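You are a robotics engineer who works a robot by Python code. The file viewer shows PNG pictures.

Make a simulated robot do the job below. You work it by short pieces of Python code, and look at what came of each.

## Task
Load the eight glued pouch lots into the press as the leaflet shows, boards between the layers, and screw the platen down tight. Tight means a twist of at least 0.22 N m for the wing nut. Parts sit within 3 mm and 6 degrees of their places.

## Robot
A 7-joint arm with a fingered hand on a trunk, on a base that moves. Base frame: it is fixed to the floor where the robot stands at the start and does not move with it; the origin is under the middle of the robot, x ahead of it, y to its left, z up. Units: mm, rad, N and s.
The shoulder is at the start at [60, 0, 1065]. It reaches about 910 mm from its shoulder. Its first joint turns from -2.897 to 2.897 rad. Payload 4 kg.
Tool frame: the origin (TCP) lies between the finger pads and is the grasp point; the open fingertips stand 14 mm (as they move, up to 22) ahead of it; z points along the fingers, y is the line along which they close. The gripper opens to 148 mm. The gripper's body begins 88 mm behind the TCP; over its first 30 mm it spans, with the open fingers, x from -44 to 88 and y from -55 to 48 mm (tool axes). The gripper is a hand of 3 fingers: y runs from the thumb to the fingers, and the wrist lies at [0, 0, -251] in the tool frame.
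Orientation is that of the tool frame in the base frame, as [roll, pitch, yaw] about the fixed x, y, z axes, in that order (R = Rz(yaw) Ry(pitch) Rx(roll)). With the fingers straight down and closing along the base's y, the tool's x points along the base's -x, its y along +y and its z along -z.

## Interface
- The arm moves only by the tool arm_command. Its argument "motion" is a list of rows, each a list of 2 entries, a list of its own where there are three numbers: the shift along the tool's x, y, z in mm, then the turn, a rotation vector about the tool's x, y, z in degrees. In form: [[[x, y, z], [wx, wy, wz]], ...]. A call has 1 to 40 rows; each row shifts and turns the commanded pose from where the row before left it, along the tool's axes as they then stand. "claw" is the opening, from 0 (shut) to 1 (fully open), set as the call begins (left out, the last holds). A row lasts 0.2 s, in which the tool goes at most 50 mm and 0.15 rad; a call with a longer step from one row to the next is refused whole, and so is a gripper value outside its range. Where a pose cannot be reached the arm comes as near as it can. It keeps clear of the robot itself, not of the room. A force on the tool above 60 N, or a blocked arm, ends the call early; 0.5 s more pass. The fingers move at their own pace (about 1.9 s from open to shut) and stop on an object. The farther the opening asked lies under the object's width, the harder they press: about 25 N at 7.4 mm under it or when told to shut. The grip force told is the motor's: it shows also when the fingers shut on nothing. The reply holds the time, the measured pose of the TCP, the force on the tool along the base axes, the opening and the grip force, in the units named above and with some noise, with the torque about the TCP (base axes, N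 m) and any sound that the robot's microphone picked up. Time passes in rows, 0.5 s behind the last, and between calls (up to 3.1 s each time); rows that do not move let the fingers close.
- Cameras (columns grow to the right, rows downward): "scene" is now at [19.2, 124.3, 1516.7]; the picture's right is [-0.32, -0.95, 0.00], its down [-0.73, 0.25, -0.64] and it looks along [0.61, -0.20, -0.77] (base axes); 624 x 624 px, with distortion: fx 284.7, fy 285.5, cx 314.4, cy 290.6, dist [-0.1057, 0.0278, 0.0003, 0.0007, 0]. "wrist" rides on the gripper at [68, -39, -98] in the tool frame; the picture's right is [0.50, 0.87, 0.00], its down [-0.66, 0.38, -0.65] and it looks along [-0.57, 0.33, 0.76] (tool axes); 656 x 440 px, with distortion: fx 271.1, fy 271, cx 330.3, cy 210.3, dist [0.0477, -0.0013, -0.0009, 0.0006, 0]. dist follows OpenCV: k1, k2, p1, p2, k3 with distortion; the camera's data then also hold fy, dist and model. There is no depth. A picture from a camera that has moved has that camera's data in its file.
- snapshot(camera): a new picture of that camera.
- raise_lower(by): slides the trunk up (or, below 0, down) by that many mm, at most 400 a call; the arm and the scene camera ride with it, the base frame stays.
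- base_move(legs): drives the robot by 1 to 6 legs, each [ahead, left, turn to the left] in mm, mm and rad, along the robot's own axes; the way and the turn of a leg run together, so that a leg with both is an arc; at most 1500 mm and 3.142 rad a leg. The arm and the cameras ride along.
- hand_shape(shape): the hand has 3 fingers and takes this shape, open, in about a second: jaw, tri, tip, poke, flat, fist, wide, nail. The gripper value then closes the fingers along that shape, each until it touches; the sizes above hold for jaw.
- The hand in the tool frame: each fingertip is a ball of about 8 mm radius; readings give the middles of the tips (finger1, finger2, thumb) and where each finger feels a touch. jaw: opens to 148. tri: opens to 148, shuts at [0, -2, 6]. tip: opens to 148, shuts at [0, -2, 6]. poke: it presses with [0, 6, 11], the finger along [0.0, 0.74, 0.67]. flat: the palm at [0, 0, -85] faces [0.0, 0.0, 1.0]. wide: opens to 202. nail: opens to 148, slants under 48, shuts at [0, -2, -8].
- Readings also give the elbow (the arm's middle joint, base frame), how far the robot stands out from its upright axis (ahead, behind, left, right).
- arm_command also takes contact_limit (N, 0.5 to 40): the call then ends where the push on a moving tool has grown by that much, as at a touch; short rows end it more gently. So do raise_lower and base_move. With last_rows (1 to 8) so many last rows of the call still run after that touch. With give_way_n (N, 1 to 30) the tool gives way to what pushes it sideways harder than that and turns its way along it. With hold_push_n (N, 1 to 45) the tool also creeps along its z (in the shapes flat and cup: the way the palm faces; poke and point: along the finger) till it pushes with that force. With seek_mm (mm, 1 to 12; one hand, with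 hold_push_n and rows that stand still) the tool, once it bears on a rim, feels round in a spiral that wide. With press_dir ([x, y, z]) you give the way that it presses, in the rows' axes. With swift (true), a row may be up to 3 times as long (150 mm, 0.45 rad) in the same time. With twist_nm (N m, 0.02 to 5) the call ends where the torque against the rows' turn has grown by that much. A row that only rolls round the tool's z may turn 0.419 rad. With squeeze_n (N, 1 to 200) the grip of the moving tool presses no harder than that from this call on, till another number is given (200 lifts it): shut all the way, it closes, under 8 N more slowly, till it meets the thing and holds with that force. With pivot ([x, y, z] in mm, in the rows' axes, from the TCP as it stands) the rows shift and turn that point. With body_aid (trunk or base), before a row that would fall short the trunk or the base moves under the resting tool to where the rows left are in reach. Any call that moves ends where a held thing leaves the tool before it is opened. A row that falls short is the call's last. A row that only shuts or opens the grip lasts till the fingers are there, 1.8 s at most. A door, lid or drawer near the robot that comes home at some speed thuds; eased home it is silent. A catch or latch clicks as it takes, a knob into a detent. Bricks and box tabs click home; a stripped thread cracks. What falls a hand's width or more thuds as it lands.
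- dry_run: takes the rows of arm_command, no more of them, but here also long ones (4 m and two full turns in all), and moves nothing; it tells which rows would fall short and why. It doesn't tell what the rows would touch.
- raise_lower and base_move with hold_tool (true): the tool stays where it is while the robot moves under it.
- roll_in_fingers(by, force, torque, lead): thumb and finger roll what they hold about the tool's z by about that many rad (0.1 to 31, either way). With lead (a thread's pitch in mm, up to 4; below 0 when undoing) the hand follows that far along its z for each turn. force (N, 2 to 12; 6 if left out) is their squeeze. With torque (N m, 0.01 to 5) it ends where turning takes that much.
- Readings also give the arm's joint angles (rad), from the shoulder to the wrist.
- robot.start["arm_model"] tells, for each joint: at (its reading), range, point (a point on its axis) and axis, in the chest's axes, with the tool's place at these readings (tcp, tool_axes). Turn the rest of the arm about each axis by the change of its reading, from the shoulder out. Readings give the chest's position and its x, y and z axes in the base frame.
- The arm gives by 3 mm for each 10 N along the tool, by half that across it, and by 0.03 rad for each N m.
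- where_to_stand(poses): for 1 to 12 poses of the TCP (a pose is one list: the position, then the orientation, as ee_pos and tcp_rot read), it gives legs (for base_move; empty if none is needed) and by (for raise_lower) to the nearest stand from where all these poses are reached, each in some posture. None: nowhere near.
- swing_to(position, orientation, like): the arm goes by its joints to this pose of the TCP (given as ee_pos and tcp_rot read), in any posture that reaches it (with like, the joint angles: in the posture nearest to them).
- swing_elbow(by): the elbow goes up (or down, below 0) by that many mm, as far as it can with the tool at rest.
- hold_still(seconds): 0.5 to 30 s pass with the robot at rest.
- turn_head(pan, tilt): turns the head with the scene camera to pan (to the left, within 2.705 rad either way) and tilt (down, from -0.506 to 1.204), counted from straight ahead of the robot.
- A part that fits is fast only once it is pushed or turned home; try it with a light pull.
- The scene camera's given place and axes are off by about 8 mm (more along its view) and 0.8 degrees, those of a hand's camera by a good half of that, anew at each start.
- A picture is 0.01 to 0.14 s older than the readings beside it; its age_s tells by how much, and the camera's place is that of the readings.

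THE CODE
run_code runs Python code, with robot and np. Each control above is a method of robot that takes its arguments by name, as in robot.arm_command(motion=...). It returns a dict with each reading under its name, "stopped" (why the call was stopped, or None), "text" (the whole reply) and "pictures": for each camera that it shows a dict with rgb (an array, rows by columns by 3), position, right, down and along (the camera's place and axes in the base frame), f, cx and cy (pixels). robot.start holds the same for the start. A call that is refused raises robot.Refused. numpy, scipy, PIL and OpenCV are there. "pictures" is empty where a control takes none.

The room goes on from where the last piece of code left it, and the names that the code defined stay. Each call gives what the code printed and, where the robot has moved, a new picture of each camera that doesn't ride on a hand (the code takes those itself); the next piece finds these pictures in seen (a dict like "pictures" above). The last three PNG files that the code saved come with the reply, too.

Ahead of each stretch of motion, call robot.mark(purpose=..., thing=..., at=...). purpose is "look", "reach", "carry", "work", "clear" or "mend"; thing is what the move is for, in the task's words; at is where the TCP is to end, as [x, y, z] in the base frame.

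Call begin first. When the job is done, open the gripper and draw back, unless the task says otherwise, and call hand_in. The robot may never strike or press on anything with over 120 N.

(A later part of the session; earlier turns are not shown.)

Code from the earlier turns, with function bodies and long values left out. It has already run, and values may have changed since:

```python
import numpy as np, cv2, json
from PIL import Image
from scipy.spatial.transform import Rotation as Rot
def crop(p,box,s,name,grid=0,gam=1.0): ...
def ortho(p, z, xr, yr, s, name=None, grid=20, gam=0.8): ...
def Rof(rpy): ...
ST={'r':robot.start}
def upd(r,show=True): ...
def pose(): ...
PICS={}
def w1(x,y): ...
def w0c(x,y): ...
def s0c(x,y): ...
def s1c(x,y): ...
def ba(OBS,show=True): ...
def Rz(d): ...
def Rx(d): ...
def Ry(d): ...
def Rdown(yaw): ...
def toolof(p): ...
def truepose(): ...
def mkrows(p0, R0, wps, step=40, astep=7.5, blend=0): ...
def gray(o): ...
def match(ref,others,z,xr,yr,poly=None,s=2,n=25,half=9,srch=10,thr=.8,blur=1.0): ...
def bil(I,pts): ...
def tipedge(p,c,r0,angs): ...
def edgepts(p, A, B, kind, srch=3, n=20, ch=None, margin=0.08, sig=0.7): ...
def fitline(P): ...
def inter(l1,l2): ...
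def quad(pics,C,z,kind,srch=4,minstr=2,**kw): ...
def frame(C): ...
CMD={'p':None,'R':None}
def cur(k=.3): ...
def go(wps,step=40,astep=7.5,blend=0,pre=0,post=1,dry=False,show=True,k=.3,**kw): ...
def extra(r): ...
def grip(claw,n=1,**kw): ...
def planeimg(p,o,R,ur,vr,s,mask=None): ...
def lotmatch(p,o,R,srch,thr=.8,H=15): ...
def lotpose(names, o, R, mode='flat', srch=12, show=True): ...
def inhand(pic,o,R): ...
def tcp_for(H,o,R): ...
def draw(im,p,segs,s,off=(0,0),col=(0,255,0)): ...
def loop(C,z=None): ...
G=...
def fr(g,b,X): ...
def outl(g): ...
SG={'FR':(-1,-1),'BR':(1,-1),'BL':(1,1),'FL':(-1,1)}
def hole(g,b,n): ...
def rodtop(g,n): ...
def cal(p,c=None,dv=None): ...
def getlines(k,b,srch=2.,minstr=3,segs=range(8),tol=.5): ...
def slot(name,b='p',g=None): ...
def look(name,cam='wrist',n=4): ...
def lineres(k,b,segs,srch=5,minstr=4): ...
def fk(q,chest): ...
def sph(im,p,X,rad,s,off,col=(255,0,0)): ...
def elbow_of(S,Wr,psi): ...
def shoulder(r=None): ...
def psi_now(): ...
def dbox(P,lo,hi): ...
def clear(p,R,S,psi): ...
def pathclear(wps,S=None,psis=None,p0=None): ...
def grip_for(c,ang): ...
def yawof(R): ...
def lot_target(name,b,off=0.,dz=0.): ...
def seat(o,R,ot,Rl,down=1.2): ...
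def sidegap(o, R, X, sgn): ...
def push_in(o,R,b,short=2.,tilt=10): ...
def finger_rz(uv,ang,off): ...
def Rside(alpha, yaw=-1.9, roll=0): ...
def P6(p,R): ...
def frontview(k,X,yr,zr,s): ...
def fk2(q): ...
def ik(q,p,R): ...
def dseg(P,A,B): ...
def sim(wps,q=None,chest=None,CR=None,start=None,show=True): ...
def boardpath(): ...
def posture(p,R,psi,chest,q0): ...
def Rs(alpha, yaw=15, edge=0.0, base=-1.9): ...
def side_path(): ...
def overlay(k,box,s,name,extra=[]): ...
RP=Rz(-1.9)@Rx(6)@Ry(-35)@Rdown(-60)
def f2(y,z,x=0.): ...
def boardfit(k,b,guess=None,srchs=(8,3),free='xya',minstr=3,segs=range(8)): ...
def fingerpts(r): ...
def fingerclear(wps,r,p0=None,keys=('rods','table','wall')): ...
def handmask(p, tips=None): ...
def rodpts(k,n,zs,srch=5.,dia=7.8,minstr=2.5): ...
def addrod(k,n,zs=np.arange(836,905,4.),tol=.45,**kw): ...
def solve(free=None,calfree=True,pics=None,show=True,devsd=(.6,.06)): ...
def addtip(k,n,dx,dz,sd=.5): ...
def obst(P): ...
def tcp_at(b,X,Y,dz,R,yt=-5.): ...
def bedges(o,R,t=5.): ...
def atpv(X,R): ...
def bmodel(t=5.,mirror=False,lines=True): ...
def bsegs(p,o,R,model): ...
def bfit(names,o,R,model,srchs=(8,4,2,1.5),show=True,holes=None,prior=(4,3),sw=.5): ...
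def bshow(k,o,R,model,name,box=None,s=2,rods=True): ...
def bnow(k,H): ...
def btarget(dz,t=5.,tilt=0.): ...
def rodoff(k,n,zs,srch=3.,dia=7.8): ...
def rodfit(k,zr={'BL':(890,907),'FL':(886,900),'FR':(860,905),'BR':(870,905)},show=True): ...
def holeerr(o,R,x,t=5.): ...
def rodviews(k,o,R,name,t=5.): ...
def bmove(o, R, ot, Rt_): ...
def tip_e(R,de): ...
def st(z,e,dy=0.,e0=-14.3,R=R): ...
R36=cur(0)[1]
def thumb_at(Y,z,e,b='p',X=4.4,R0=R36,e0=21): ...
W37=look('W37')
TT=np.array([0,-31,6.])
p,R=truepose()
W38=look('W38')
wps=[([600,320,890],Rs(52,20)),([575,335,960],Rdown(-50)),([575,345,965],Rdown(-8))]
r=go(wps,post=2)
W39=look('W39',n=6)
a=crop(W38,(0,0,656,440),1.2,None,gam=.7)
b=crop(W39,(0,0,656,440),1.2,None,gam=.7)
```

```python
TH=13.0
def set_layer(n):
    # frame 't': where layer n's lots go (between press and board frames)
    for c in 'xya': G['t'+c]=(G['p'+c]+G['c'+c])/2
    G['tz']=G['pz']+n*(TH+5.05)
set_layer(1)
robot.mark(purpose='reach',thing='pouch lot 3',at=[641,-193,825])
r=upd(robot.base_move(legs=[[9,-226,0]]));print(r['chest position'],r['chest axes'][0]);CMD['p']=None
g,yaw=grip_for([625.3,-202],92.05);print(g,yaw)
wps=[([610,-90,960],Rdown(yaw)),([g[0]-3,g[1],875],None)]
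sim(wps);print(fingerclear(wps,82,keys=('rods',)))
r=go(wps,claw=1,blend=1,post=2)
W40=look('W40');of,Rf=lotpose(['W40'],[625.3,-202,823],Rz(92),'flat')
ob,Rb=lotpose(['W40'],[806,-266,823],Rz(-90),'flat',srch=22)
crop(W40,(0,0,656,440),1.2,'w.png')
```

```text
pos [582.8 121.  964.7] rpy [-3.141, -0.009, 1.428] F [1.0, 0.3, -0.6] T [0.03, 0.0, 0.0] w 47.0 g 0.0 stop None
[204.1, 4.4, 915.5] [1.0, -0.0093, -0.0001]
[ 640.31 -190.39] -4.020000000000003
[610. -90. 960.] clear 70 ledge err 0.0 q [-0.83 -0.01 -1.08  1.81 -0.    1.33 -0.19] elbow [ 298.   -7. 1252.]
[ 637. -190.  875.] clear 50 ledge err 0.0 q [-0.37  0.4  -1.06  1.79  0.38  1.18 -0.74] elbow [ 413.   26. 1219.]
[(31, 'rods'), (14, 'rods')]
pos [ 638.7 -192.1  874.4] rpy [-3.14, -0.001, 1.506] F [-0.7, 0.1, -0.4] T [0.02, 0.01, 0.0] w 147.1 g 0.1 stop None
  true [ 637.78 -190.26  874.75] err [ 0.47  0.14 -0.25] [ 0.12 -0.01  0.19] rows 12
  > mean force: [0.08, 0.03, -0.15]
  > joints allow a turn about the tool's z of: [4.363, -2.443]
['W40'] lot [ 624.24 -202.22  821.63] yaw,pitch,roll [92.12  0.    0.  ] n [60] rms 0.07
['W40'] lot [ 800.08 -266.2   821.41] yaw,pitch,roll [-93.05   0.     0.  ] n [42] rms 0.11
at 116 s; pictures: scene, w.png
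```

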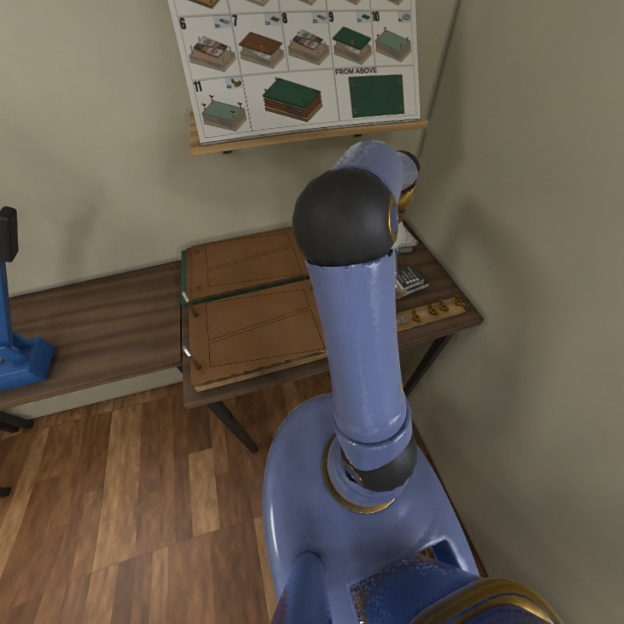

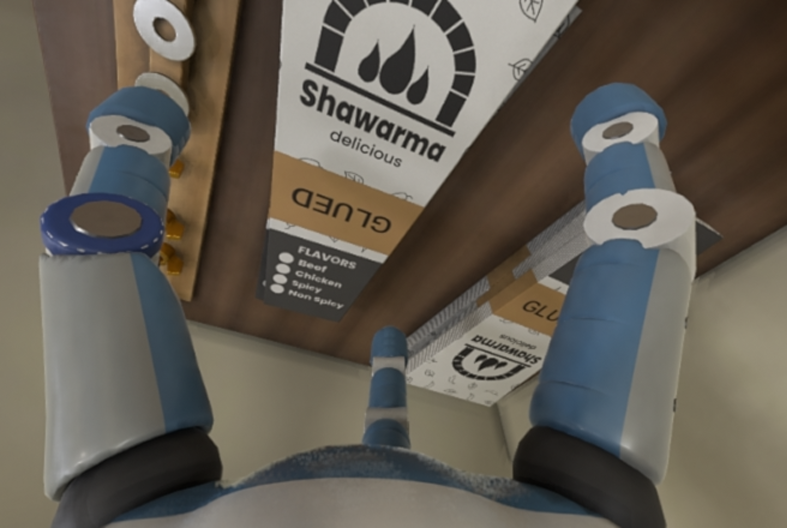

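```python
TH=13.6;set_layer(1);G['tz']=822.3
def pick(o,R,name,lift=12):
    g,yaw=grip_for(o,yawof(R))
    r=go([([*g,o[2]+14],Rdown(yaw)),([*g,o[2]+2.2],None,7)],post=1)
    p,_=truepose();e=p-[*g,o[2]+2.2]
    if abs(e[2])>1.5 or abs(e[0])>2.5: r=go([(CMD['p']-e*.8,None)],k=0,post=1)
    grip(0,n=2,squeeze_n=12)
    robot.mark(purpose='carry',thing=name,at=[*slot('back' if yawof(R)>0 else 'front','t')[0],G['tz']+16])
    p,_=cur(0);r=go([(p+[0,0,lift],None,7)],post=3,k=0,show=False);print('lifted',r['fingertips'])
    look('Wl');o2,R2=lotpose(['Wl'],o+[0,0,lift],R,'free');return inhand('Wl',o2,R2)
def hover(H,name,off=0.,under=False):
    ot,Rl=lot_target(name,'t',off,7);pt,Rt=tcp_for(H,ot,Rl);p,R=cur(0)
    wps=([([680,p[1]+5,p[2]+2],None,33),([620,-240,952],None)] if under else [([p[0]-5,p[1]+8,955],None)])+[([pt[0]-(0 if under else 8),pt[1]-15,955],Rt),(pt+[0,0,25],None),(pt,None,13)]
    sim(wps);r=go(wps,step=38,blend=1,post=2,k=0)
    look('Wh',n=6);o,R=lotpose(['Wh'],*bnow('Wh',H),'free');print('want',ot,yawof(Rl));lineres('Wh','c',[4,5,6,7,3,0,1],srch=6);return o,R
H=pick(of,Rf,'pouch lot 3');o,R=hover(H,'back')
crop(PICS['Wh'],(0,0,656,440),1.2,'w.png')
```

```text
pos [ 640.8 -190.1  823.3] rpy [-3.139, 0.0, 1.503] F [-0.3, -0.1, 0.9] T [-0.01, 0.02, 0.0] w 147.1 g 0.1 stop None
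  true [ 639.26 -190.88  824.23] err [ 0.03 -0.29  0.4 ] [0.09 0.11 0.02] rows 4
  > joints allow a turn about the tool's z of: [4.363, -2.443]
pos [ 641.2 -190.   823.5] rpy [-3.141, 0.0, 1.503] F [0.7, 0.2, -0.2] T [0.01, 0.03, -0.04] w 114.0 g 0.1 stop None
  tips [[53.6, 30.8, 6.3], [-55.7, 32.4, 5.8], [0.0, -70.3, 5.1]]
  > mean force: [0.3, -0.16, 0.22]
  > touch: [[53.2, 25.1, 6.0], -, [1.9, -62.6, 3.8]]
  > joints allow a turn about the tool's z of: [4.363, -2.443]
  > mean force: [0.54, 0.02, 1.0]
  > joints allow a turn about the tool's z of: [4.363, -2.443]
lifted [[18.1, 10.0, 0.9], [-22.1, 13.0, 1.8], [0.2, -31.5, 4.4]]
['Wl'] lot [ 611.63 -205.05  822.04] yaw,pitch,roll [91.18  0.04 -0.  ] n [48] rms 0.30
[ 634. -183.  955.] clear 44 ledge err 0.0 q [-0.42  0.29 -1.08  1.63  0.26  1.38 -0.64] elbow [ 381.   19. 1233.]
[665. 114. 955.] clear 23 ledge err 0.3 q [-1.05  0.25 -0.92  1.63  0.2   1.37  0.21] elbow [ 343.   79. 1236.]
[673. 129. 883.] clear 20 ledge err 0.0 q [-1.02  0.35 -0.88  1.75  0.29  1.18  0.17] elbow [ 361.  105. 1224.]
[673. 129. 858.] clear 30 ledge err 0.3 q [-1.01  0.38 -0.87  1.79  0.32  1.12  0.14] elbow [ 367.  111. 1219.]
pos [673.4 128.5 858.4] rpy [3.139, -0.003, 1.445] F [-0.6, 0.2, 0.4] T [0.0, -0.03, -0.04] w 0.0 g 12.3 stop None
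  true [672.38 129.14 856.63] err [-0.36 -0.19 -1.1 ] [ 0.27 -0.1  -0.27] rows 18
  > mean force: [0.12, 0.32, -0.16]
  > joints allow a turn about the tool's z of: [3.491, -3.316]
Traceback (most recent call last):
  File "code76", line 17, in <module>
    H=pick(of,Rf,'pouch lot 3');o,R=hover(H,'back')
                                    ~~~~~^^^^^^^^^^
  File "code76", line 16, in hover
    look('Wh',n=6);o,R=lotpose(['Wh'],*bnow('Wh',H),'free');print('want',ot,yawof(Rl));lineres('Wh','c',[4,5,6,7,3,0,1],srch=6);return o,R
                       ~~~~~~~^^^^^^^^^^^^^^^^^^^^^^^^^^^^^
  File "code15", line 41, in lotpose
    s_=least_squares(res,np.zeros({'fixz':3,'flat':4,'free':6}[mode]),loss='soft_l1',f_scale=.5);o,R=un(s_.x)
  File "code15", line 40, in res
    oo,RR=un(x);return np.concatenate([(proj(p,oo+A@RR.T)-uv).ravel() for p,(A,uv) in ms])
                       ~~~~~~~~~~~~~~^^^^^^^^^^^^^^^^^^^^^^^^^^^^^^^^^^^^^^^^^^^^^^^^^^^^^
ValueError: need at least one array to concatenate
at 125 s; pictures: scene
```

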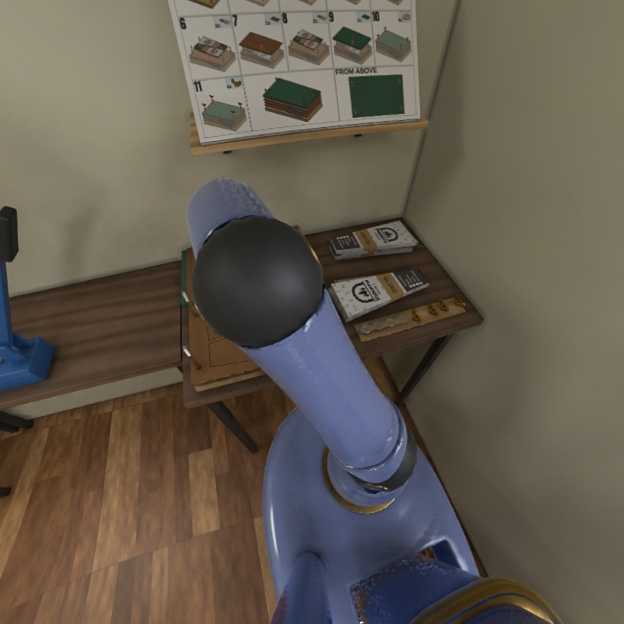

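```python
robot.mark(purpose='mend',thing='pouch lot 3',at=[627,-193,822])
g,yaw=grip_for([611.6,-205],91.2)
wps=[([655,110,955],None),([620,-90,958],Rdown(yaw)),([g[0],g[1],872],None)]
sim(wps);print(fingerclear(wps[:1],60,keys=('rods',)),fingerclear(wps,82,keys=('rods',)))
r=go(wps,claw=1,blend=1,post=2)
W41=look('W41');of,Rf=lotpose(['W41'],[611.6,-205,822],Rz(91.2),'free');of,Rf=lotpose(['W41'],of,Rz(yawof(Rf)),'flat')
crop(W41,(0,0,656,440),1.2,'w.png')
def pick(o,R,name,lift=12,dz=.2):
    g,yaw=grip_for(o,yawof(R));g=g+1.*np.array([np.cos(np.radians(yaw)),np.sin(np.radians(yaw))])*0
    r=go([([*g,o[2]+14],Rdown(yaw)),([*g,o[2]+dz],None,7)],post=1)
    p=(truepose()[0]+r['ee_pos'])/2;e=p-[*g,o[2]+dz]
    if abs(e[2])>1.3 or abs(e[0])>2.5: r=go([(CMD['p']-e*.8,None)],k=0,post=1)
    r=grip(0,n=3,squeeze_n=12)
    if r['gripper_force']<9: r=grip(0,n=3)
    assert r['gripper_force']>9 and r['width']>80,'no grip'
    robot.mark(purpose='carry',thing=name,at=[*slot('back' if yawof(R)>0 else 'front','t')[0],G['tz']+16])
    p,_=cur(0);r=go([(p+[0,0,lift],None,6)],post=3,k=0,show=False);print('lifted',r['fingertips'],r['width'])
    look('Wl');o2,R2=lotpose(['Wl'],o+[0,0,lift],R,'free')
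    assert r['width']>80 and o2[2]>o[2]+lift-5,'lot not lifted'
    return inhand('Wl',o2,R2)
```

```text
[655. 110. 955.] clear 26 ledge err 0.0 q [-1.1   0.21 -0.97  1.67  0.18  1.35  0.22] elbow [ 333.   71. 1240.]
[620. -90. 958.] clear 35 ledge err 0.3 q [-0.87  0.06 -1.16  1.79  0.06  1.33 -0.23] elbow [ 312.    8. 1250.]
[ 627. -194.  872.] clear 57 ledge err 0.0 q [-0.39  0.39 -1.09  1.82  0.38  1.16 -0.75] elbow [ 409.   27. 1221.]
[(75, 'rods')] [(63, 'rods'), (28, 'rods'), (14, 'rods')]
pos [ 627.9 -194.1  872.5] rpy [-3.141, 0.002, 1.485] F [1.0, 0.4, 0.6] T [-0.02, 0.0, -0.02] w 147.0 g 0.0 stop None
  true [ 627.16 -193.78  871.17] err [ 0.38 -0.16 -0.83] [-0.09  0.09 -0.06] rows 15
  > mean force: [0.13, -0.3, -0.37]
  > joints allow a turn about the tool's z of: [4.363, -2.443]
['W41'] lot [ 611.71 -203.7   821.55] yaw,pitch,roll [91.19 -0.11 -0.04] n [59] rms 0.20
['W41'] lot [ 611.73 -203.75  821.41] yaw,pitch,roll [91.18  0.    0.  ] n [59] rms 0.20
at 128 s; pictures: scene, w.png
```

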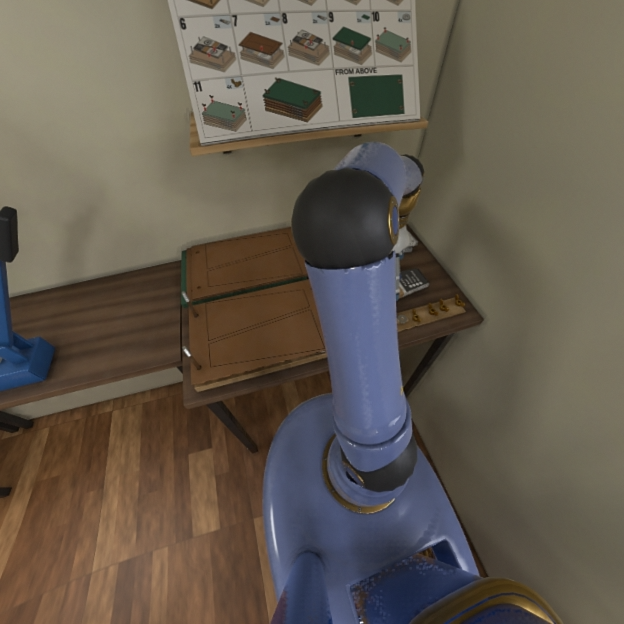

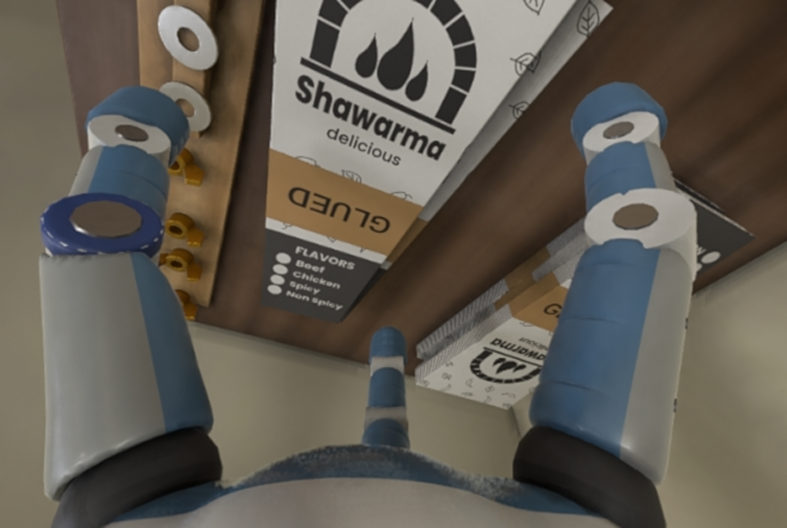

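```python
H=pick(of,Rf,'pouch lot 3',dz=.8)
print([(Rz(-91.2)@(PICS['Wl']['R']@(np.array(t)-H[0]))).round(1) for t in ST['r']['fingertips']])
o,R=hover(H,'back')
crop(PICS['Wh'],(0,0,656,440),1.2,'w.png')
```

```text
pos [ 625.6 -194.   822.8] rpy [-3.141, 0.002, 1.483] F [-0.1, 0.3, 0.1] T [0.01, 0.0, 0.0] w 147.0 g 0.1 stop None
  true [ 626.73 -193.38  822.6 ] err [-0.17 -1.    0.39] [-0.11  0.07 -0.17] rows 4
  > joints allow a turn about the tool's z of: [4.363, -2.443]
pos [ 625.7 -194.   822.9] rpy [-3.141, 0.002, 1.483] F [1.2, -0.4, 1.1] T [0.01, 0.0, -0.01] w 111.3 g 6.7 stop None
  tips [[49.6, 29.9, 5.3], [-55.4, 31.8, 5.6], [-0.9, -68.8, 6.5]]
  > mean force: [0.25, 0.13, -0.07]
  > touch: [[49.9, 23.7, 5.1], -, [1.6, -63.0, 4.1]]
  > joints allow a turn about the tool's z of: [4.363, -2.443]
pos [ 625.9 -194.1  823.1] rpy [3.14, 0.003, 1.484] F [1.1, -0.7, -0.5] T [-0.02, -0.09, -0.02] w 95.4 g 12.6 stop None
  tips [[42.1, 29.1, 5.9], [-45.9, 29.8, 6.3], [-0.3, -68.1, 5.2]]
  > mean force: [0.28, -0.33, 0.73]
  > touch: [[42.2, 24.0, 6.3], [-45.9, 24.3, 6.9], [0.7, -62.9, 3.2]]
  > joints allow a turn about the tool's z of: [4.363, -2.443]
  > mean force: [0.21, -0.06, -1.18]
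  > touch: [[39.1, 25.5, 5.4], [-42.1, 22.7, 6.3], [0.8, -62.9, 3.1]]
  > joints allow a turn about the tool's z of: [4.363, -2.443]
lifted [[39.1, 29.4, 6.2], [-41.9, 28.7, 5.7], [-0.3, -68.1, 5.2]] 92.1
['Wl'] lot [ 607.37 -202.93  834.41] yaw,pitch,roll [90.31 -0.38  0.67] n [60] rms 0.10
[array([ 46.4, -52.5,  -4.9]), array([-34. , -43.1,  -4.2]), array([17.7, 48.7, -3.7])]
[ 622. -184.  955.] clear 56 ledge err 0.0 q [-0.5   0.28 -1.17  1.67  0.26  1.37 -0.63] elbow [ 373.   23. 1235.]
[656. 113. 955.] clear 33 ledge err 0.3 q [-1.16  0.23 -1.02  1.66  0.19  1.35  0.22] elbow [ 332.   78. 1238.]
[664. 128. 869.] clear 32 ledge err 0.0 q [-1.1   0.36 -0.96  1.81  0.31  1.13  0.15] elbow [ 354.  112. 1223.]
[664. 128. 844.] clear 47 ledge err 0.0 q [-1.08  0.39 -0.94  1.86  0.35  1.07  0.12] elbow [ 361.  120. 1218.]
pos [665.2 126.6 845.7] rpy [3.13, 0.008, 1.442] F [0.2, -1.0, -1.2] T [-0.03, -0.01, -0.01] w 92.0 g 12.1 stop None
  true [663.85 128.11 845.84] err [-0.37  0.37  1.38] [-0.09 -0.05  0.02] rows 19
  > mean force: [0.05, -0.05, -1.65]
  > touch: [[40.0, 22.3, 6.1], [-41.7, 22.2, 5.6], [1.1, -63.4, 2.9]]
  > joints allow a turn about the tool's z of: [3.491, -3.316]
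['Wh'] lot [643.32 118.34 844.33] yaw,pitch,roll [88.25 -0.02  0.17] n [60] rms 0.11
want [644.99 117.35 842.9 ] 88.03306968627453
6 [-0.7 -0.5 -0.7 -0.7 -0.7 -0.7]
7 [0.9 0.5 0.3]
3 [1.8]
0 [ 0.4  0.3  0.9  0.1 -0.3 -0.   0.3  0.1 -0.1 -0.4 -0.3 -0.6]
1 [3.5 3.  1.3]
at 138 s; pictures: scene, w.png
```

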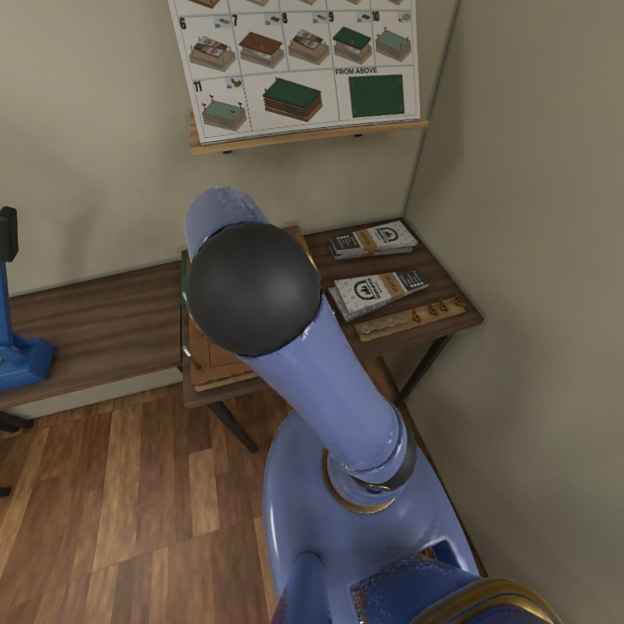

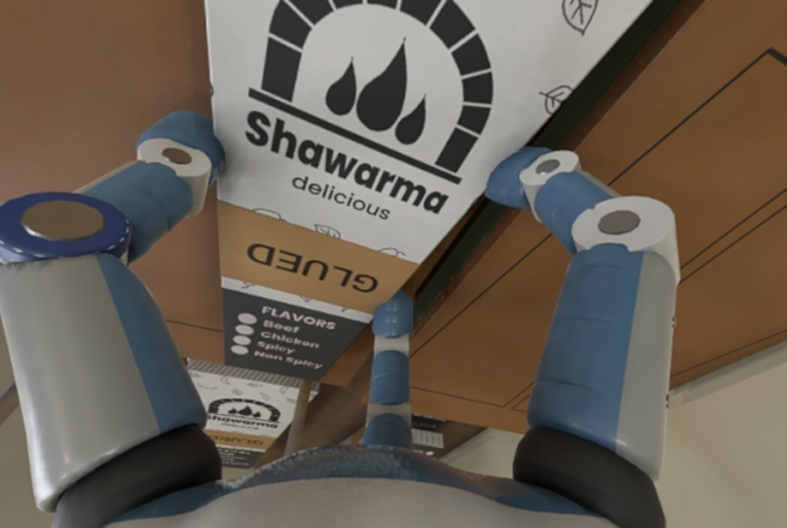

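```python
def release(shift=2.,up=1.):
    p,R=cur(0);r=go([(p-shift*R[:,1]+[0,0,up],None,.8)],claw=.865,post=2,k=0);print(r['fingertips']);return r
ot,Rl=lot_target('back','t',-.9,0)
r=seat(o,R,ot,Rl,down=.2)
look('Wh');lotpose(['Wh'],*bnow('Wh',H),'free')
robot.mark(purpose='clear',thing='pouch lot 3',at=[640,120,950])
release()
p,R=cur(0)
r=go([(p+[-3,0,30],None,15),([635,125,955],None)],blend=1,post=2)
W42=look('W42',n=6);o1_,R1_=lotpose(['W42'],ot,Rl,'flat');print(slot('back','t'));lineres('W42','c',range(8),srch=3)
```

```text
pos [666.1 126.3 837.2] rpy [3.128, 0.006, 1.442] F [0.2, 1.2, 1.0] T [0.03, -0.05, 0.0] w 91.6 g 11.7 stop None
  true [665.85 127.11 838.76] err [-0.97  0.47  2.92] [ 0.05 -0.05  0.17] rows 6
  > mean force: [0.02, 1.04, 1.42]
  > touch: [[38.9, 23.2, 5.7], [-41.7, 22.6, 5.8], [1.0, -64.3, 2.1]]
  > joints allow a turn about the tool's z of: [3.491, -3.316]
['Wh'] lot [645.21 117.47 837.43] yaw,pitch,roll [88.2  -0.09  0.03] n [60] rms 0.11
pos [664.3 126.1 836.3] rpy [3.132, 0.008, 1.442] F [-0.1, -0.5, -0.4] T [-0.01, -0.02, 0.01] w 128.0 g 0.0 stop None
  true [664.95 126.83 837.89] err [ 0.11 -0.07  1.07] [0.01 0.   0.15] rows 5
  > mean force: [-0.07, -0.41, 0.04]
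  > joints allow a turn about the tool's z of: [3.491, -3.316]
[[62.3, 35.9, 5.9], [-61.3, 36.2, 6.0], [0.4, -72.5, 5.7]]
pos [635.  123.8 954.4] rpy [3.13, 0.008, 1.442] F [-0.4, 0.1, 0.0] T [0.0, 0.0, 0.0] w 127.9 g 0.0 stop None
  true [633.6  126.09 953.71] err [-1.4   1.09 -1.29] [-0.12  0.05  0.22] rows 7
  > mean force: [-0.41, -0.3, 0.52]
  > joints allow a turn about the tool's z of: [3.491, -3.316]
['W42'] lot [643.27 117.6  836.6 ] yaw,pitch,roll [88.32  0.    0.  ] n [60] rms 0.06
(array([644.99, 117.35]), 88.03306968627452)
5 [-0.8 -0.8 -0.8 -0.8 -0.7 -0.7]
6 [-0.3 -0.3 -0.4 -0.1 -0.1 -0.4 -0.1 -0.  -0.4 -0.4 -0.4 -0.6 -0.4 -0.1  0.   0.   0.1  0.   0.3]
7 [0.7 0.9 0.8 0.8 0.9 0.9 0.9 0.9 1.1 1.  1.1 1.1 1.2 1.2 1.2]
at 143 s; pictures: scene
```

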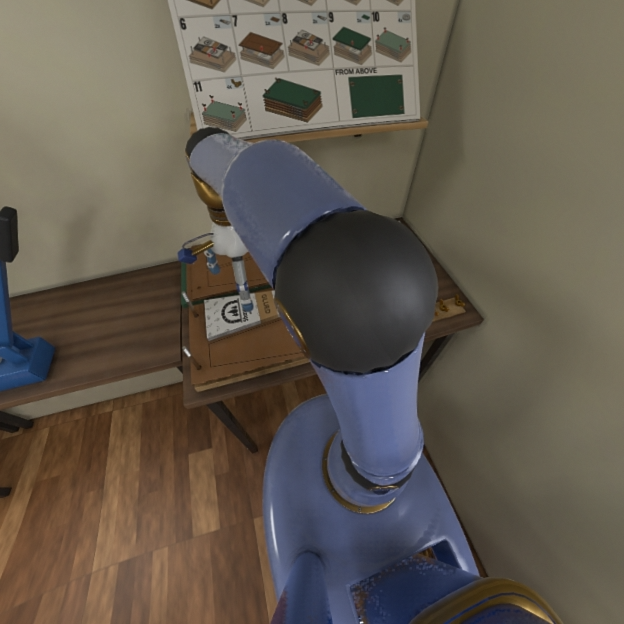

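```python
def reach_back(ob,Rb,name):
    g,yaw=grip_for(ob,yawof(Rb));robot.mark(purpose='reach',thing=name,at=[*g,ob[2]])
    wps=[([625,-110,955],Rdown(yaw)),([668,g[1]+8,ob[2]+32],None),([700,g[1]+3,ob[2]+24],None),([g[0]-8,g[1],ob[2]+22],None,30)]
    sim(wps);print(fingerclear(wps,82,keys=('rods',)))
    r=go(wps,claw=1,blend=1,post=2)
    look('Wb');return lotpose(['Wb'],ob,Rb,'flat',srch=14)
ob,Rb=reach_back(ob,Rb,'pouch lot 4');print(ST['r']['elbow'])
crop(PICS['Wb'],(0,0,656,440),1.2,'w.png',gam=.8)
```

```text
[ 625. -110.  955.] clear 55 ledge err 0.3 q [-0.84  0.16 -1.25  1.76  0.15  1.33 -0.51] elbow [ 332.   27. 1246.]
[ 668. -270.  853.] clear 30 ledge err 0.0 q [-0.08  0.64 -1.    1.55  0.55  1.26 -1.06] elbow [ 483.  -12. 1174.]
[ 700. -275.  845.] clear 29 ledge err 0.0 q [-0.03  0.73 -0.95  1.42  0.6   1.3  -1.03] elbow [ 504.  -22. 1153.]
[ 807. -278.  843.] clear 22 ledge err 0.0 q [ 0.17  1.01 -0.86  0.79  0.7   1.55 -0.8 ] elbow [ 553.  -76. 1073.]
[(25, 'rods'), (22, 'rods'), (158, 'rods'), (174, 'rods')]
pos [ 806.5 -277.5  843.7] rpy [-3.137, 0.001, 1.622] F [0.9, 0.2, 0.8] T [0.01, -0.03, 0.0] w 147.2 g 0.0 stop None
  true [ 806.34 -276.92  843.42] err [-0.54  1.15  0.  ] [-0.11  0.14 -0.12] rows 18
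  > mean force: [0.52, 0.01, 0.82]
  > joints allow a turn about the tool's z of: [3.84, -2.269]
['Wb'] lot [ 800.94 -267.05  821.82] yaw,pitch,roll [-92.96   0.     0.  ] n [53] rms 0.18
[552.3, -75.8, 1079.7]
at 147 s; pictures: scene, w.png
```

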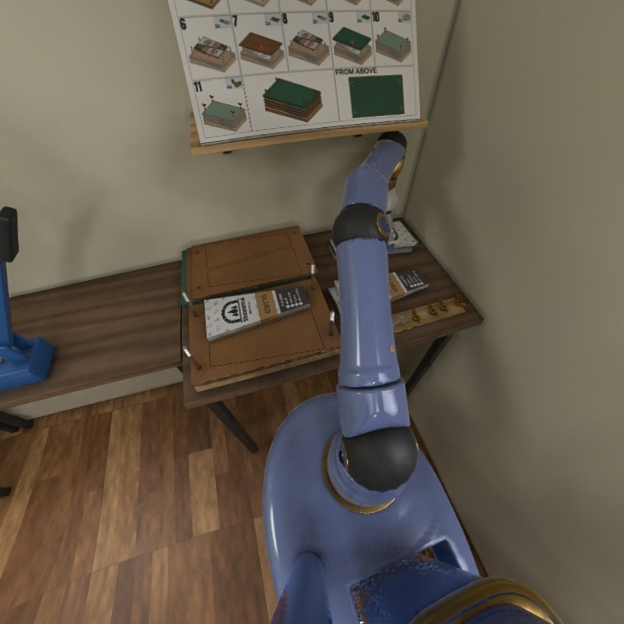

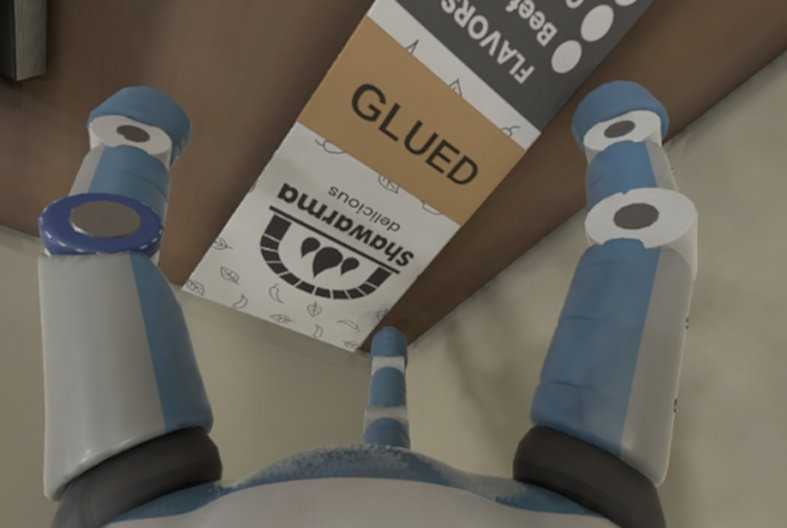

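```python
H=pick(ob,Rb,'pouch lot 4',dz=.5)
o,R=hover(H,'front',13.5,under=True)
lotpose(['Wh'],o1_,R1_,'flat')
```

```text
pos [ 817.6 -278.5  822.5] rpy [3.141, 0.001, 1.621] F [0.4, 0.3, -0.2] T [-0.02, -0.02, 0.02] w 147.2 g 0.1 stop None
  true [ 817.11 -278.1   820.99] err [ 1.34  0.78 -1.33] [-0.01  0.03 -0.15] rows 4
  > joints allow a turn about the tool's z of: [3.84, -2.443]
pos [ 817.6 -278.6  822.8] rpy [3.141, 0.003, 1.621] F [-0.1, -0.5, 1.3] T [-0.04, -0.09, -0.04] w 103.6 g 12.3 stop None
  tips [[44.7, 30.9, 7.9], [-44.0, 29.8, 6.0], [0.0, -66.8, 6.2]]
  > mean force: [0.21, -0.07, 0.08]
  > touch: [[45.3, 24.9, 6.8], [-44.9, 25.0, 7.2], [-1.3, -61.7, 4.1]]
  > joints allow a turn about the tool's z of: [3.84, -2.443]
  > mean force: [-0.28, 0.16, -1.03]
  > touch: [[45.3, 22.9, 5.8], [-45.3, 22.5, 6.3], [-0.7, -64.2, 3.1]]
  > joints allow a turn about the tool's z of: [3.84, -2.269]
lifted [[45.6, 27.8, 5.9], [-44.9, 28.2, 5.5], [0.4, -68.0, 4.3]] 97.7
['Wl'] lot [ 797.83 -268.31  833.01] yaw,pitch,roll [-93.12  -0.05  -0.3 ] n [49] rms 0.44
[ 680. -274.  836.] clear 28 ledge err 0.0 q [-0.03  0.67 -0.92  1.52  0.55  1.23 -1.04] elbow [ 491.  -21. 1166.]
[ 620. -240.  952.] clear 28 ledge err 0.0 q [-0.24  0.37 -1.09  1.57  0.33  1.4  -0.94] elbow [ 405.    3. 1223.]
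[559.  95. 955.] clear 60 ledge err 0.0 q [-0.98 -0.19 -0.58  1.98 -0.11  1.31  0.36] elbow [ 262.  -35. 1252.]
[559. 110. 870.] clear 87 rods err 0.0 q [-0.99 -0.08 -0.6   2.17 -0.06  1.03  0.34] elbow [ 283.   -5. 1253.]
[559. 110. 845.] clear 76 rods err 0.0 q [-0.99 -0.03 -0.62  2.22 -0.03  0.95  0.31] elbow [ 292.    7. 1253.]
pos [558.8 107.7 847.1] rpy [3.137, -0.002, 1.637] F [0.5, -0.6, -0.6] T [0.0, -0.04, 0.0] w 97.7 g 12.3 stop None
  true [558.09 109.04 846.44] err [-0.93 -0.97  1.87] [ 0.19  0.16 -0.1 ] rows 25
  > mean force: [0.05, 0.22, -1.66]
  > touch: [[46.2, 22.0, 7.0], [-44.4, 23.6, 6.4], [-1.1, -64.8, 2.7]]
  > joints allow a turn about the tool's z of: [2.618, -3.316]
['Wh'] lot [537.96 119.98 844.65] yaw,pitch,roll [-91.45   0.06  -0.36] n [49] rms 0.34
want [539.69 120.97 842.9 ] -91.96693031372548
5 [1.9 0.6 2. ]
6 [-0.  -7.2 -6.5]
7 [0.7 0.3 0.3 0.4 0.3 0.3 0.3 0.6 0.5 0.5]
0 [3.3 3.9 4.3 4.8 4.4 4.7 4.8 4.4]
1 [ 3.1 -2.3  6.4 -7. ]
['Wh'] lot [643.65 116.83 837.  ] yaw,pitch,roll [88.28  0.    0.  ] n [40] rms 0.65
at 156 s; pictures: scene
```

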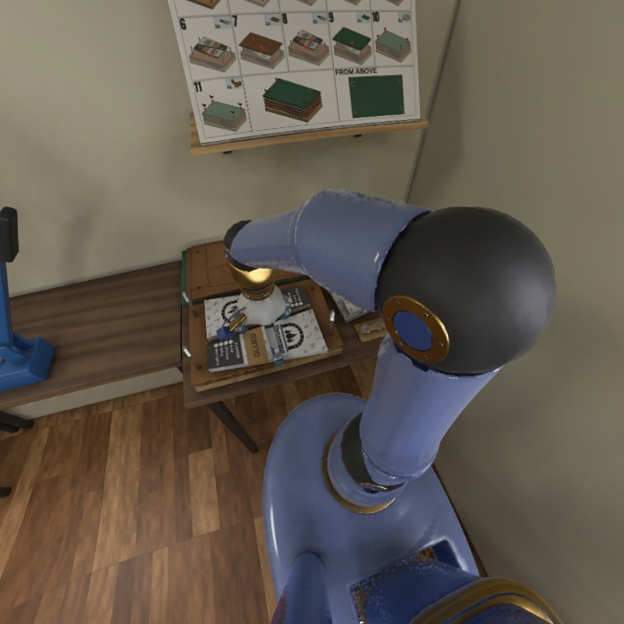

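```python
def push_in(o,R,b,short=2.,tilt=10):
    pc,Rc_=cur(0);pm,Rm=truepose();th=np.array([0,-72.3,6.]);X=pm+Rm@th
    ot,Rl=lot_target('front',b);d=np.r_[(ot-o)[:2],0]
    L=np.array([12.7,-(41.55+1.35+7.8),-4.0]);X1=o+R@L
    R2=Rc_@Rx(-tilt)
    if (R2@[0,1,0])[2]<(Rc_@[0,1,0])[2]: R2=Rc_@Rx(tilt)
    off=pc+Rc_@th-X;n=d/np.linalg.norm(d);f=lambda Y,RR:Y+off-RR@th
    Rh=Rc_@Rot.from_rotvec(Rot.from_matrix(Rc_.T@R2).as_rotvec()/2).as_matrix()
    return go([(f((X+X1)/2-1.5*n,Rh),Rh),(f(X1-1.5*n,R2),R2),(f(X1+d-short*n,R2),None,3.5)],k=0,post=2)
def finish_front(o,R,H,name):
    global o1_,R1_
    ot,Rl=lot_target('front','t',13.5,0);seat(o,R,ot,Rl,down=-.3)
    robot.mark(purpose='work',thing=name+' onto its outline',at=[570,112,G['tz']+30])
    release(2.,1.)
    look('Wr');o,R=lotpose(['Wr'],ot,Rl,'flat');o1_,R1_=lotpose(['Wr'],o1_,R1_,'flat');lineres('Wr','c',[7])
    push_in(o,R,'t',short=1.)
    look('Wp');o,R=lotpose(['Wp'],*lot_target('front','t'),'flat');o1_,R1_=lotpose(['Wp'],o1_,R1_,'flat');lineres('Wp','c',[5],srch=4);print(slot('front','t'),slot('back','t'))
    return o,R
o,R=finish_front(o,R,H,'pouch lot 4')
```

```text
pos [560.7 110.9 838.2] rpy [3.131, -0.004, 1.639] F [0.1, -0.3, 3.0] T [0.04, -0.09, 0.0] w 97.7 g 12.0 stop None
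  true [560.49 111.22 838.57] err [-0.17  0.41  2.44] [ 0.28 -0.14  0.32] rows 6
  > mean force: [-0.31, -0.24, 2.74]
  > touch: [[46.8, 24.1, 9.3], [-44.5, 23.2, 7.1], [-1.0, -64.9, 2.5]]
  > joints allow a turn about the tool's z of: [2.618, -3.316]
pos [557.8 109.9 838.1] rpy [3.131, -0.004, 1.639] F [0.0, 0.3, 0.2] T [-0.02, 0.01, -0.02] w 128.3 g 0.1 stop None
  true [556.5  111.06 836.7 ] err [-2.15  0.37 -0.41] [ 0.3  -0.08  0.33] rows 5
  > mean force: [-0.15, -0.04, 0.34]
  > joints allow a turn about the tool's z of: [2.618, -3.316]
[[63.7, 35.9, 5.2], [-61.7, 35.7, 5.1], [-0.1, -71.9, 5.4]]
['Wr'] lot [537.56 122.7  835.91] yaw,pitch,roll [-91.56   0.     0.  ] n [48] rms 0.21
['Wr'] lot [645.07 117.92 836.13] yaw,pitch,roll [88.18  0.    0.  ] n [40] rms 0.22
7 [2.5 2.5 2.6 2.6 2.5 2.5 2.5 2.4 2.5 2.5]
pos [572.4 111.6 851.6] rpy [2.961, 0.001, 1.638] F [-1.1, 0.0, 0.0] T [0.03, -0.05, -0.01] w 127.3 g 0.0 stop None
  true [571.65 112.81 851.4 ] err [-1.51 -0.88 -0.05] [-0.03 -0.07  0.33] rows 9
  > mean force: [-0.89, 0.28, -0.07]
  > touch: [-, -, [-1.2, -64.0, 8.4]]
  > joints allow a turn about the tool's z of: [2.618, -4.538]
['Wp'] lot [553.72 121.03 835.65] yaw,pitch,roll [-89.48   0.     0.  ] n [49] rms 0.23
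['Wp'] lot [646.15 117.19 836.04] yaw,pitch,roll [88.25  0.    0.  ] n [45] rms 0.23
5 [-0.9 -0.6 -0.1  0.6  0.2  0.1 -0.2 -0.2 -0.1 -0.2 -0.4]
(array([553.18, 120.51]), -91.96693031372548) (array([644.99, 117.35]), 88.03306968627452)
at 162 s; pictures: scene
```

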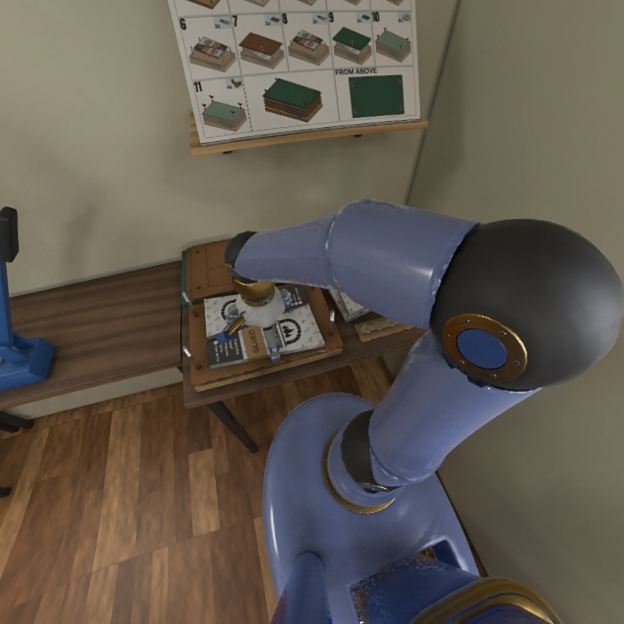

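```python
robot.mark(purpose='clear',thing='pouch lot 4',at=[600,130,950])
p,Rt=cur(.3)
r=go([(p+[-4,0,12],None),([600,135,955],Rdown(-15))],post=2)
def check_layer(k,b='c'):
    g0=dict(G);q=cal(PICS[k])
    res=[lotpose([k],*lot_target(n,'t'),'flat') for n in('back','front')]
    x=rodfit(k,{n:(G['tz']+22,905) for n in SG})
    for (o,R),n in zip(res,('back','front')):
        g=dict(G);g['px']+=x[0];g['py']+=x[1];g['pa']+=x[2];c,a=slot(n,'p',g);print(n,'vs rods',(o[:2]-c).round(1),round(yawof(R)-a,1))
    return res
W43=look('W43',n=6);S43=look('S43','scene',6);res=check_layer('W43')
for c in 'xyza': G['m'+c]=G['b1'+c]
G['mz']-=5;G['my']+=16;boardfit('W43','m',srchs=(8,4,2),free='xyaz')
crop(W43,(0,0,656,440),1.5,'w.png')
```

```text
pos [600.1 133.5 955.1] rpy [3.141, -0.002, 1.312] F [0.2, -0.3, -0.3] T [0.02, 0.04, 0.01] w 127.2 g 0.1 stop None
  true [599.51 135.22 954.78] err [-0.49  0.22 -0.22] [ 0.17 -0.02  0.16] rows 6
  > mean force: [-0.23, 0.39, 0.85]
  > joints allow a turn about the tool's z of: [2.269, -3.491]
['W43'] lot [645.63 117.37 836.51] yaw,pitch,roll [88.18  0.    0.  ] n [66] rms 0.06
['W43'] lot [552.9  121.29 836.41] yaw,pitch,roll [-89.43   0.     0.  ] n [51] rms 0.13
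FR off 1.25 dia 8.0; BR off 0.73 dia 7.8; 
 rods shift [-0.9   0.58 -0.04]
back vs rods [ 2.1 -0.2] 0.2
front vs rods [1.2 0.6] 2.6
W43 m {'x': 822.01, 'y': 99.5, 'z': 826.0, 'a': -1.92} segs [0, 1, 3, 4, 5, 6, 7] med 0.07
at 163 s; pictures: scene, w.png
```

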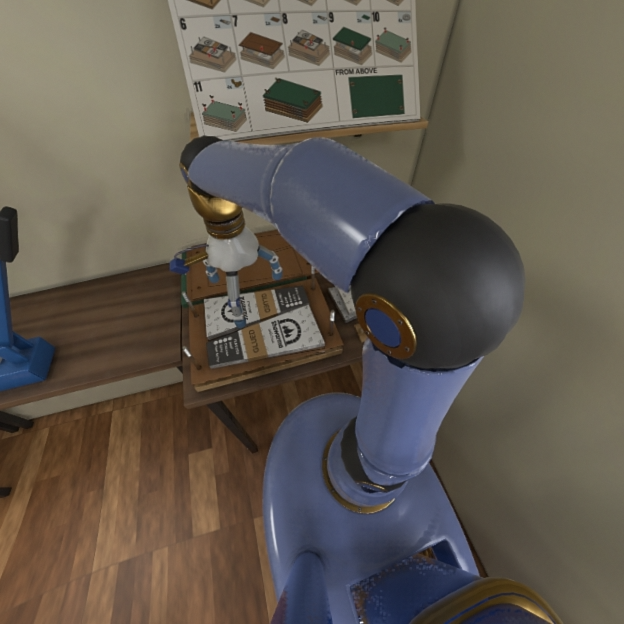

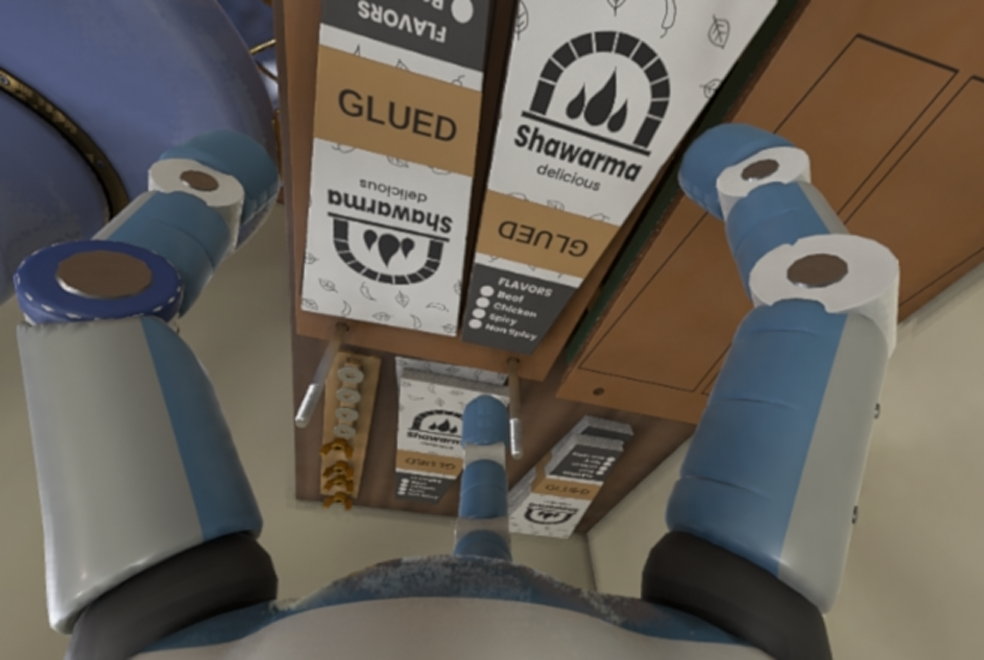

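```python
G['mz']=827.1
tips=np.array([[63.0,36.5,5.5],[-62.6,36.0,6.0],[0,-72.6,6.]])
def f2(y,z,x=0.): return fr(G,'m',[x,y,z])-RP@tips[1]
def push_path(): return [([680,70,965],Ry(-22)@Rdown(-40)),(f2(-164.4-22,45)+[-35,0,15],RP),(f2(-164.4-16,14),None),(f2(-164.4-13,4.7),None,6)]
wps=push_path();q=sim(wps+[(f2(-164.4-6+91,4.7),None)]);print(fingerclear(wps,72,keys=('rods','wall')))
```

```text
[680.  70. 965.] clear 73 ledge err 0.3 q [-0.85 -0.1  -0.59  1.94 -0.18  0.92  1.02] elbow [ 276.  -13. 1254.]
[809. -28. 919.] clear 31 ledge err 0.0 q [-0.51  0.24 -0.71  1.86  0.61  0.57  0.53] elbow [ 370.   34. 1236.]
[844. -22. 873.] clear 31 ledge err 0.0 q [-0.4   0.39 -0.61  1.8   0.78  0.51  0.4 ] elbow [ 417.   45. 1215.]
[844. -19. 864.] clear 55 ledge err 0.3 q [-0.4   0.4  -0.59  1.82  0.81  0.49  0.38] elbow [ 420.   45. 1213.]
[848.  79. 864.] clear 55 ledge err 0.2 q [-0.69  0.44 -0.69  1.8   0.68  0.44  0.7 ] elbow [ 411.   92. 1208.]
[(40, 'rods'), (30, 'rods'), (11, 'wall'), (11, 'wall')]
at 163 s; pictures: none, as the robot has not moved
```

```python
def push_board(name,ytarget=190.5):
    robot.mark(purpose='reach',thing=name,at=f2(-177,4.7).tolist())
    r=go(push_path(),blend=0,post=2)
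    pm=(truepose()[0]+r['ee_pos'])/2;e=pm-f2(-164.4-13,4.7);print('err',e)
    look('Wq');boardfit('Wq','m',srchs=(5,3),free='xya')
    D=ytarget-G['my'];robot.mark(purpose='work',thing=name+': slide it out to overhang',at=f2(-170+D,4.7).tolist())
    r=go([(f2(-164.4-7,4.7)-e,None),(f2(-164.4-5+D,4.4)-e,None,12)],k=0,post=2)
    look('Wq2');G['my']+=D;G['mx']+=D*.033;boardfit('Wq2','m',srchs=(10,5,3));look('Sq2','scene')
    a=ortho(cal(PICS['Wq2']),G['mz'],(700,940),(-100,100),2.5);c=ortho(cal(PICS['Sq2']),G['mz'],(700,940),(200,400),2.5)
    Image.fromarray(np.hstack([a,c])).save('a.png')
push_board('board 2')
```

```text
pos [845.1 -21.9 864. ] rpy [2.905, -0.576, 0.533] F [-0.2, 0.3, -0.8] T [-0.01, 0.02, 0.03] w 127.2 g 0.1 stop None
  true [843.96 -19.94 863.63] err [-0.29 -0.69 -0.24] [-0.23  0.04  0.02] rows 16
  > mean force: [0.04, -0.08, -0.1]
  > joints allow a turn about the tool's z of: [2.967, -4.887]
err [ 0.28 -1.66 -0.06]
Wq m {'x': 822.63, 'y': 101.29, 'z': 827.1, 'a': -2.0} segs [0, 1, 3, 6, 7] med 0.08
pos [847.7  79.2 867.4] rpy [2.892, -0.57, 0.539] F [-0.9, -2.7, 7.1] T [-0.45, 0.16, 0.08] w 127.9 g 0.0 stop None
  true [847.85  80.37 865.54] err [ 0.12 -0.99  1.9 ] [-0.87  0.16  0.33] rows 11
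  > mean force: [-0.21, -2.54, 5.42]
  > touch: [-, [-65.8, 34.1, 13.4], -]
  > joints allow a turn about the tool's z of: [2.618, -5.061]
Wq2 m {'x': 826.81, 'y': 185.87, 'z': 827.1, 'a': -2.34} segs [0, 1, 3, 6, 7] med 0.09
at 169 s; pictures: scene, a.png
```

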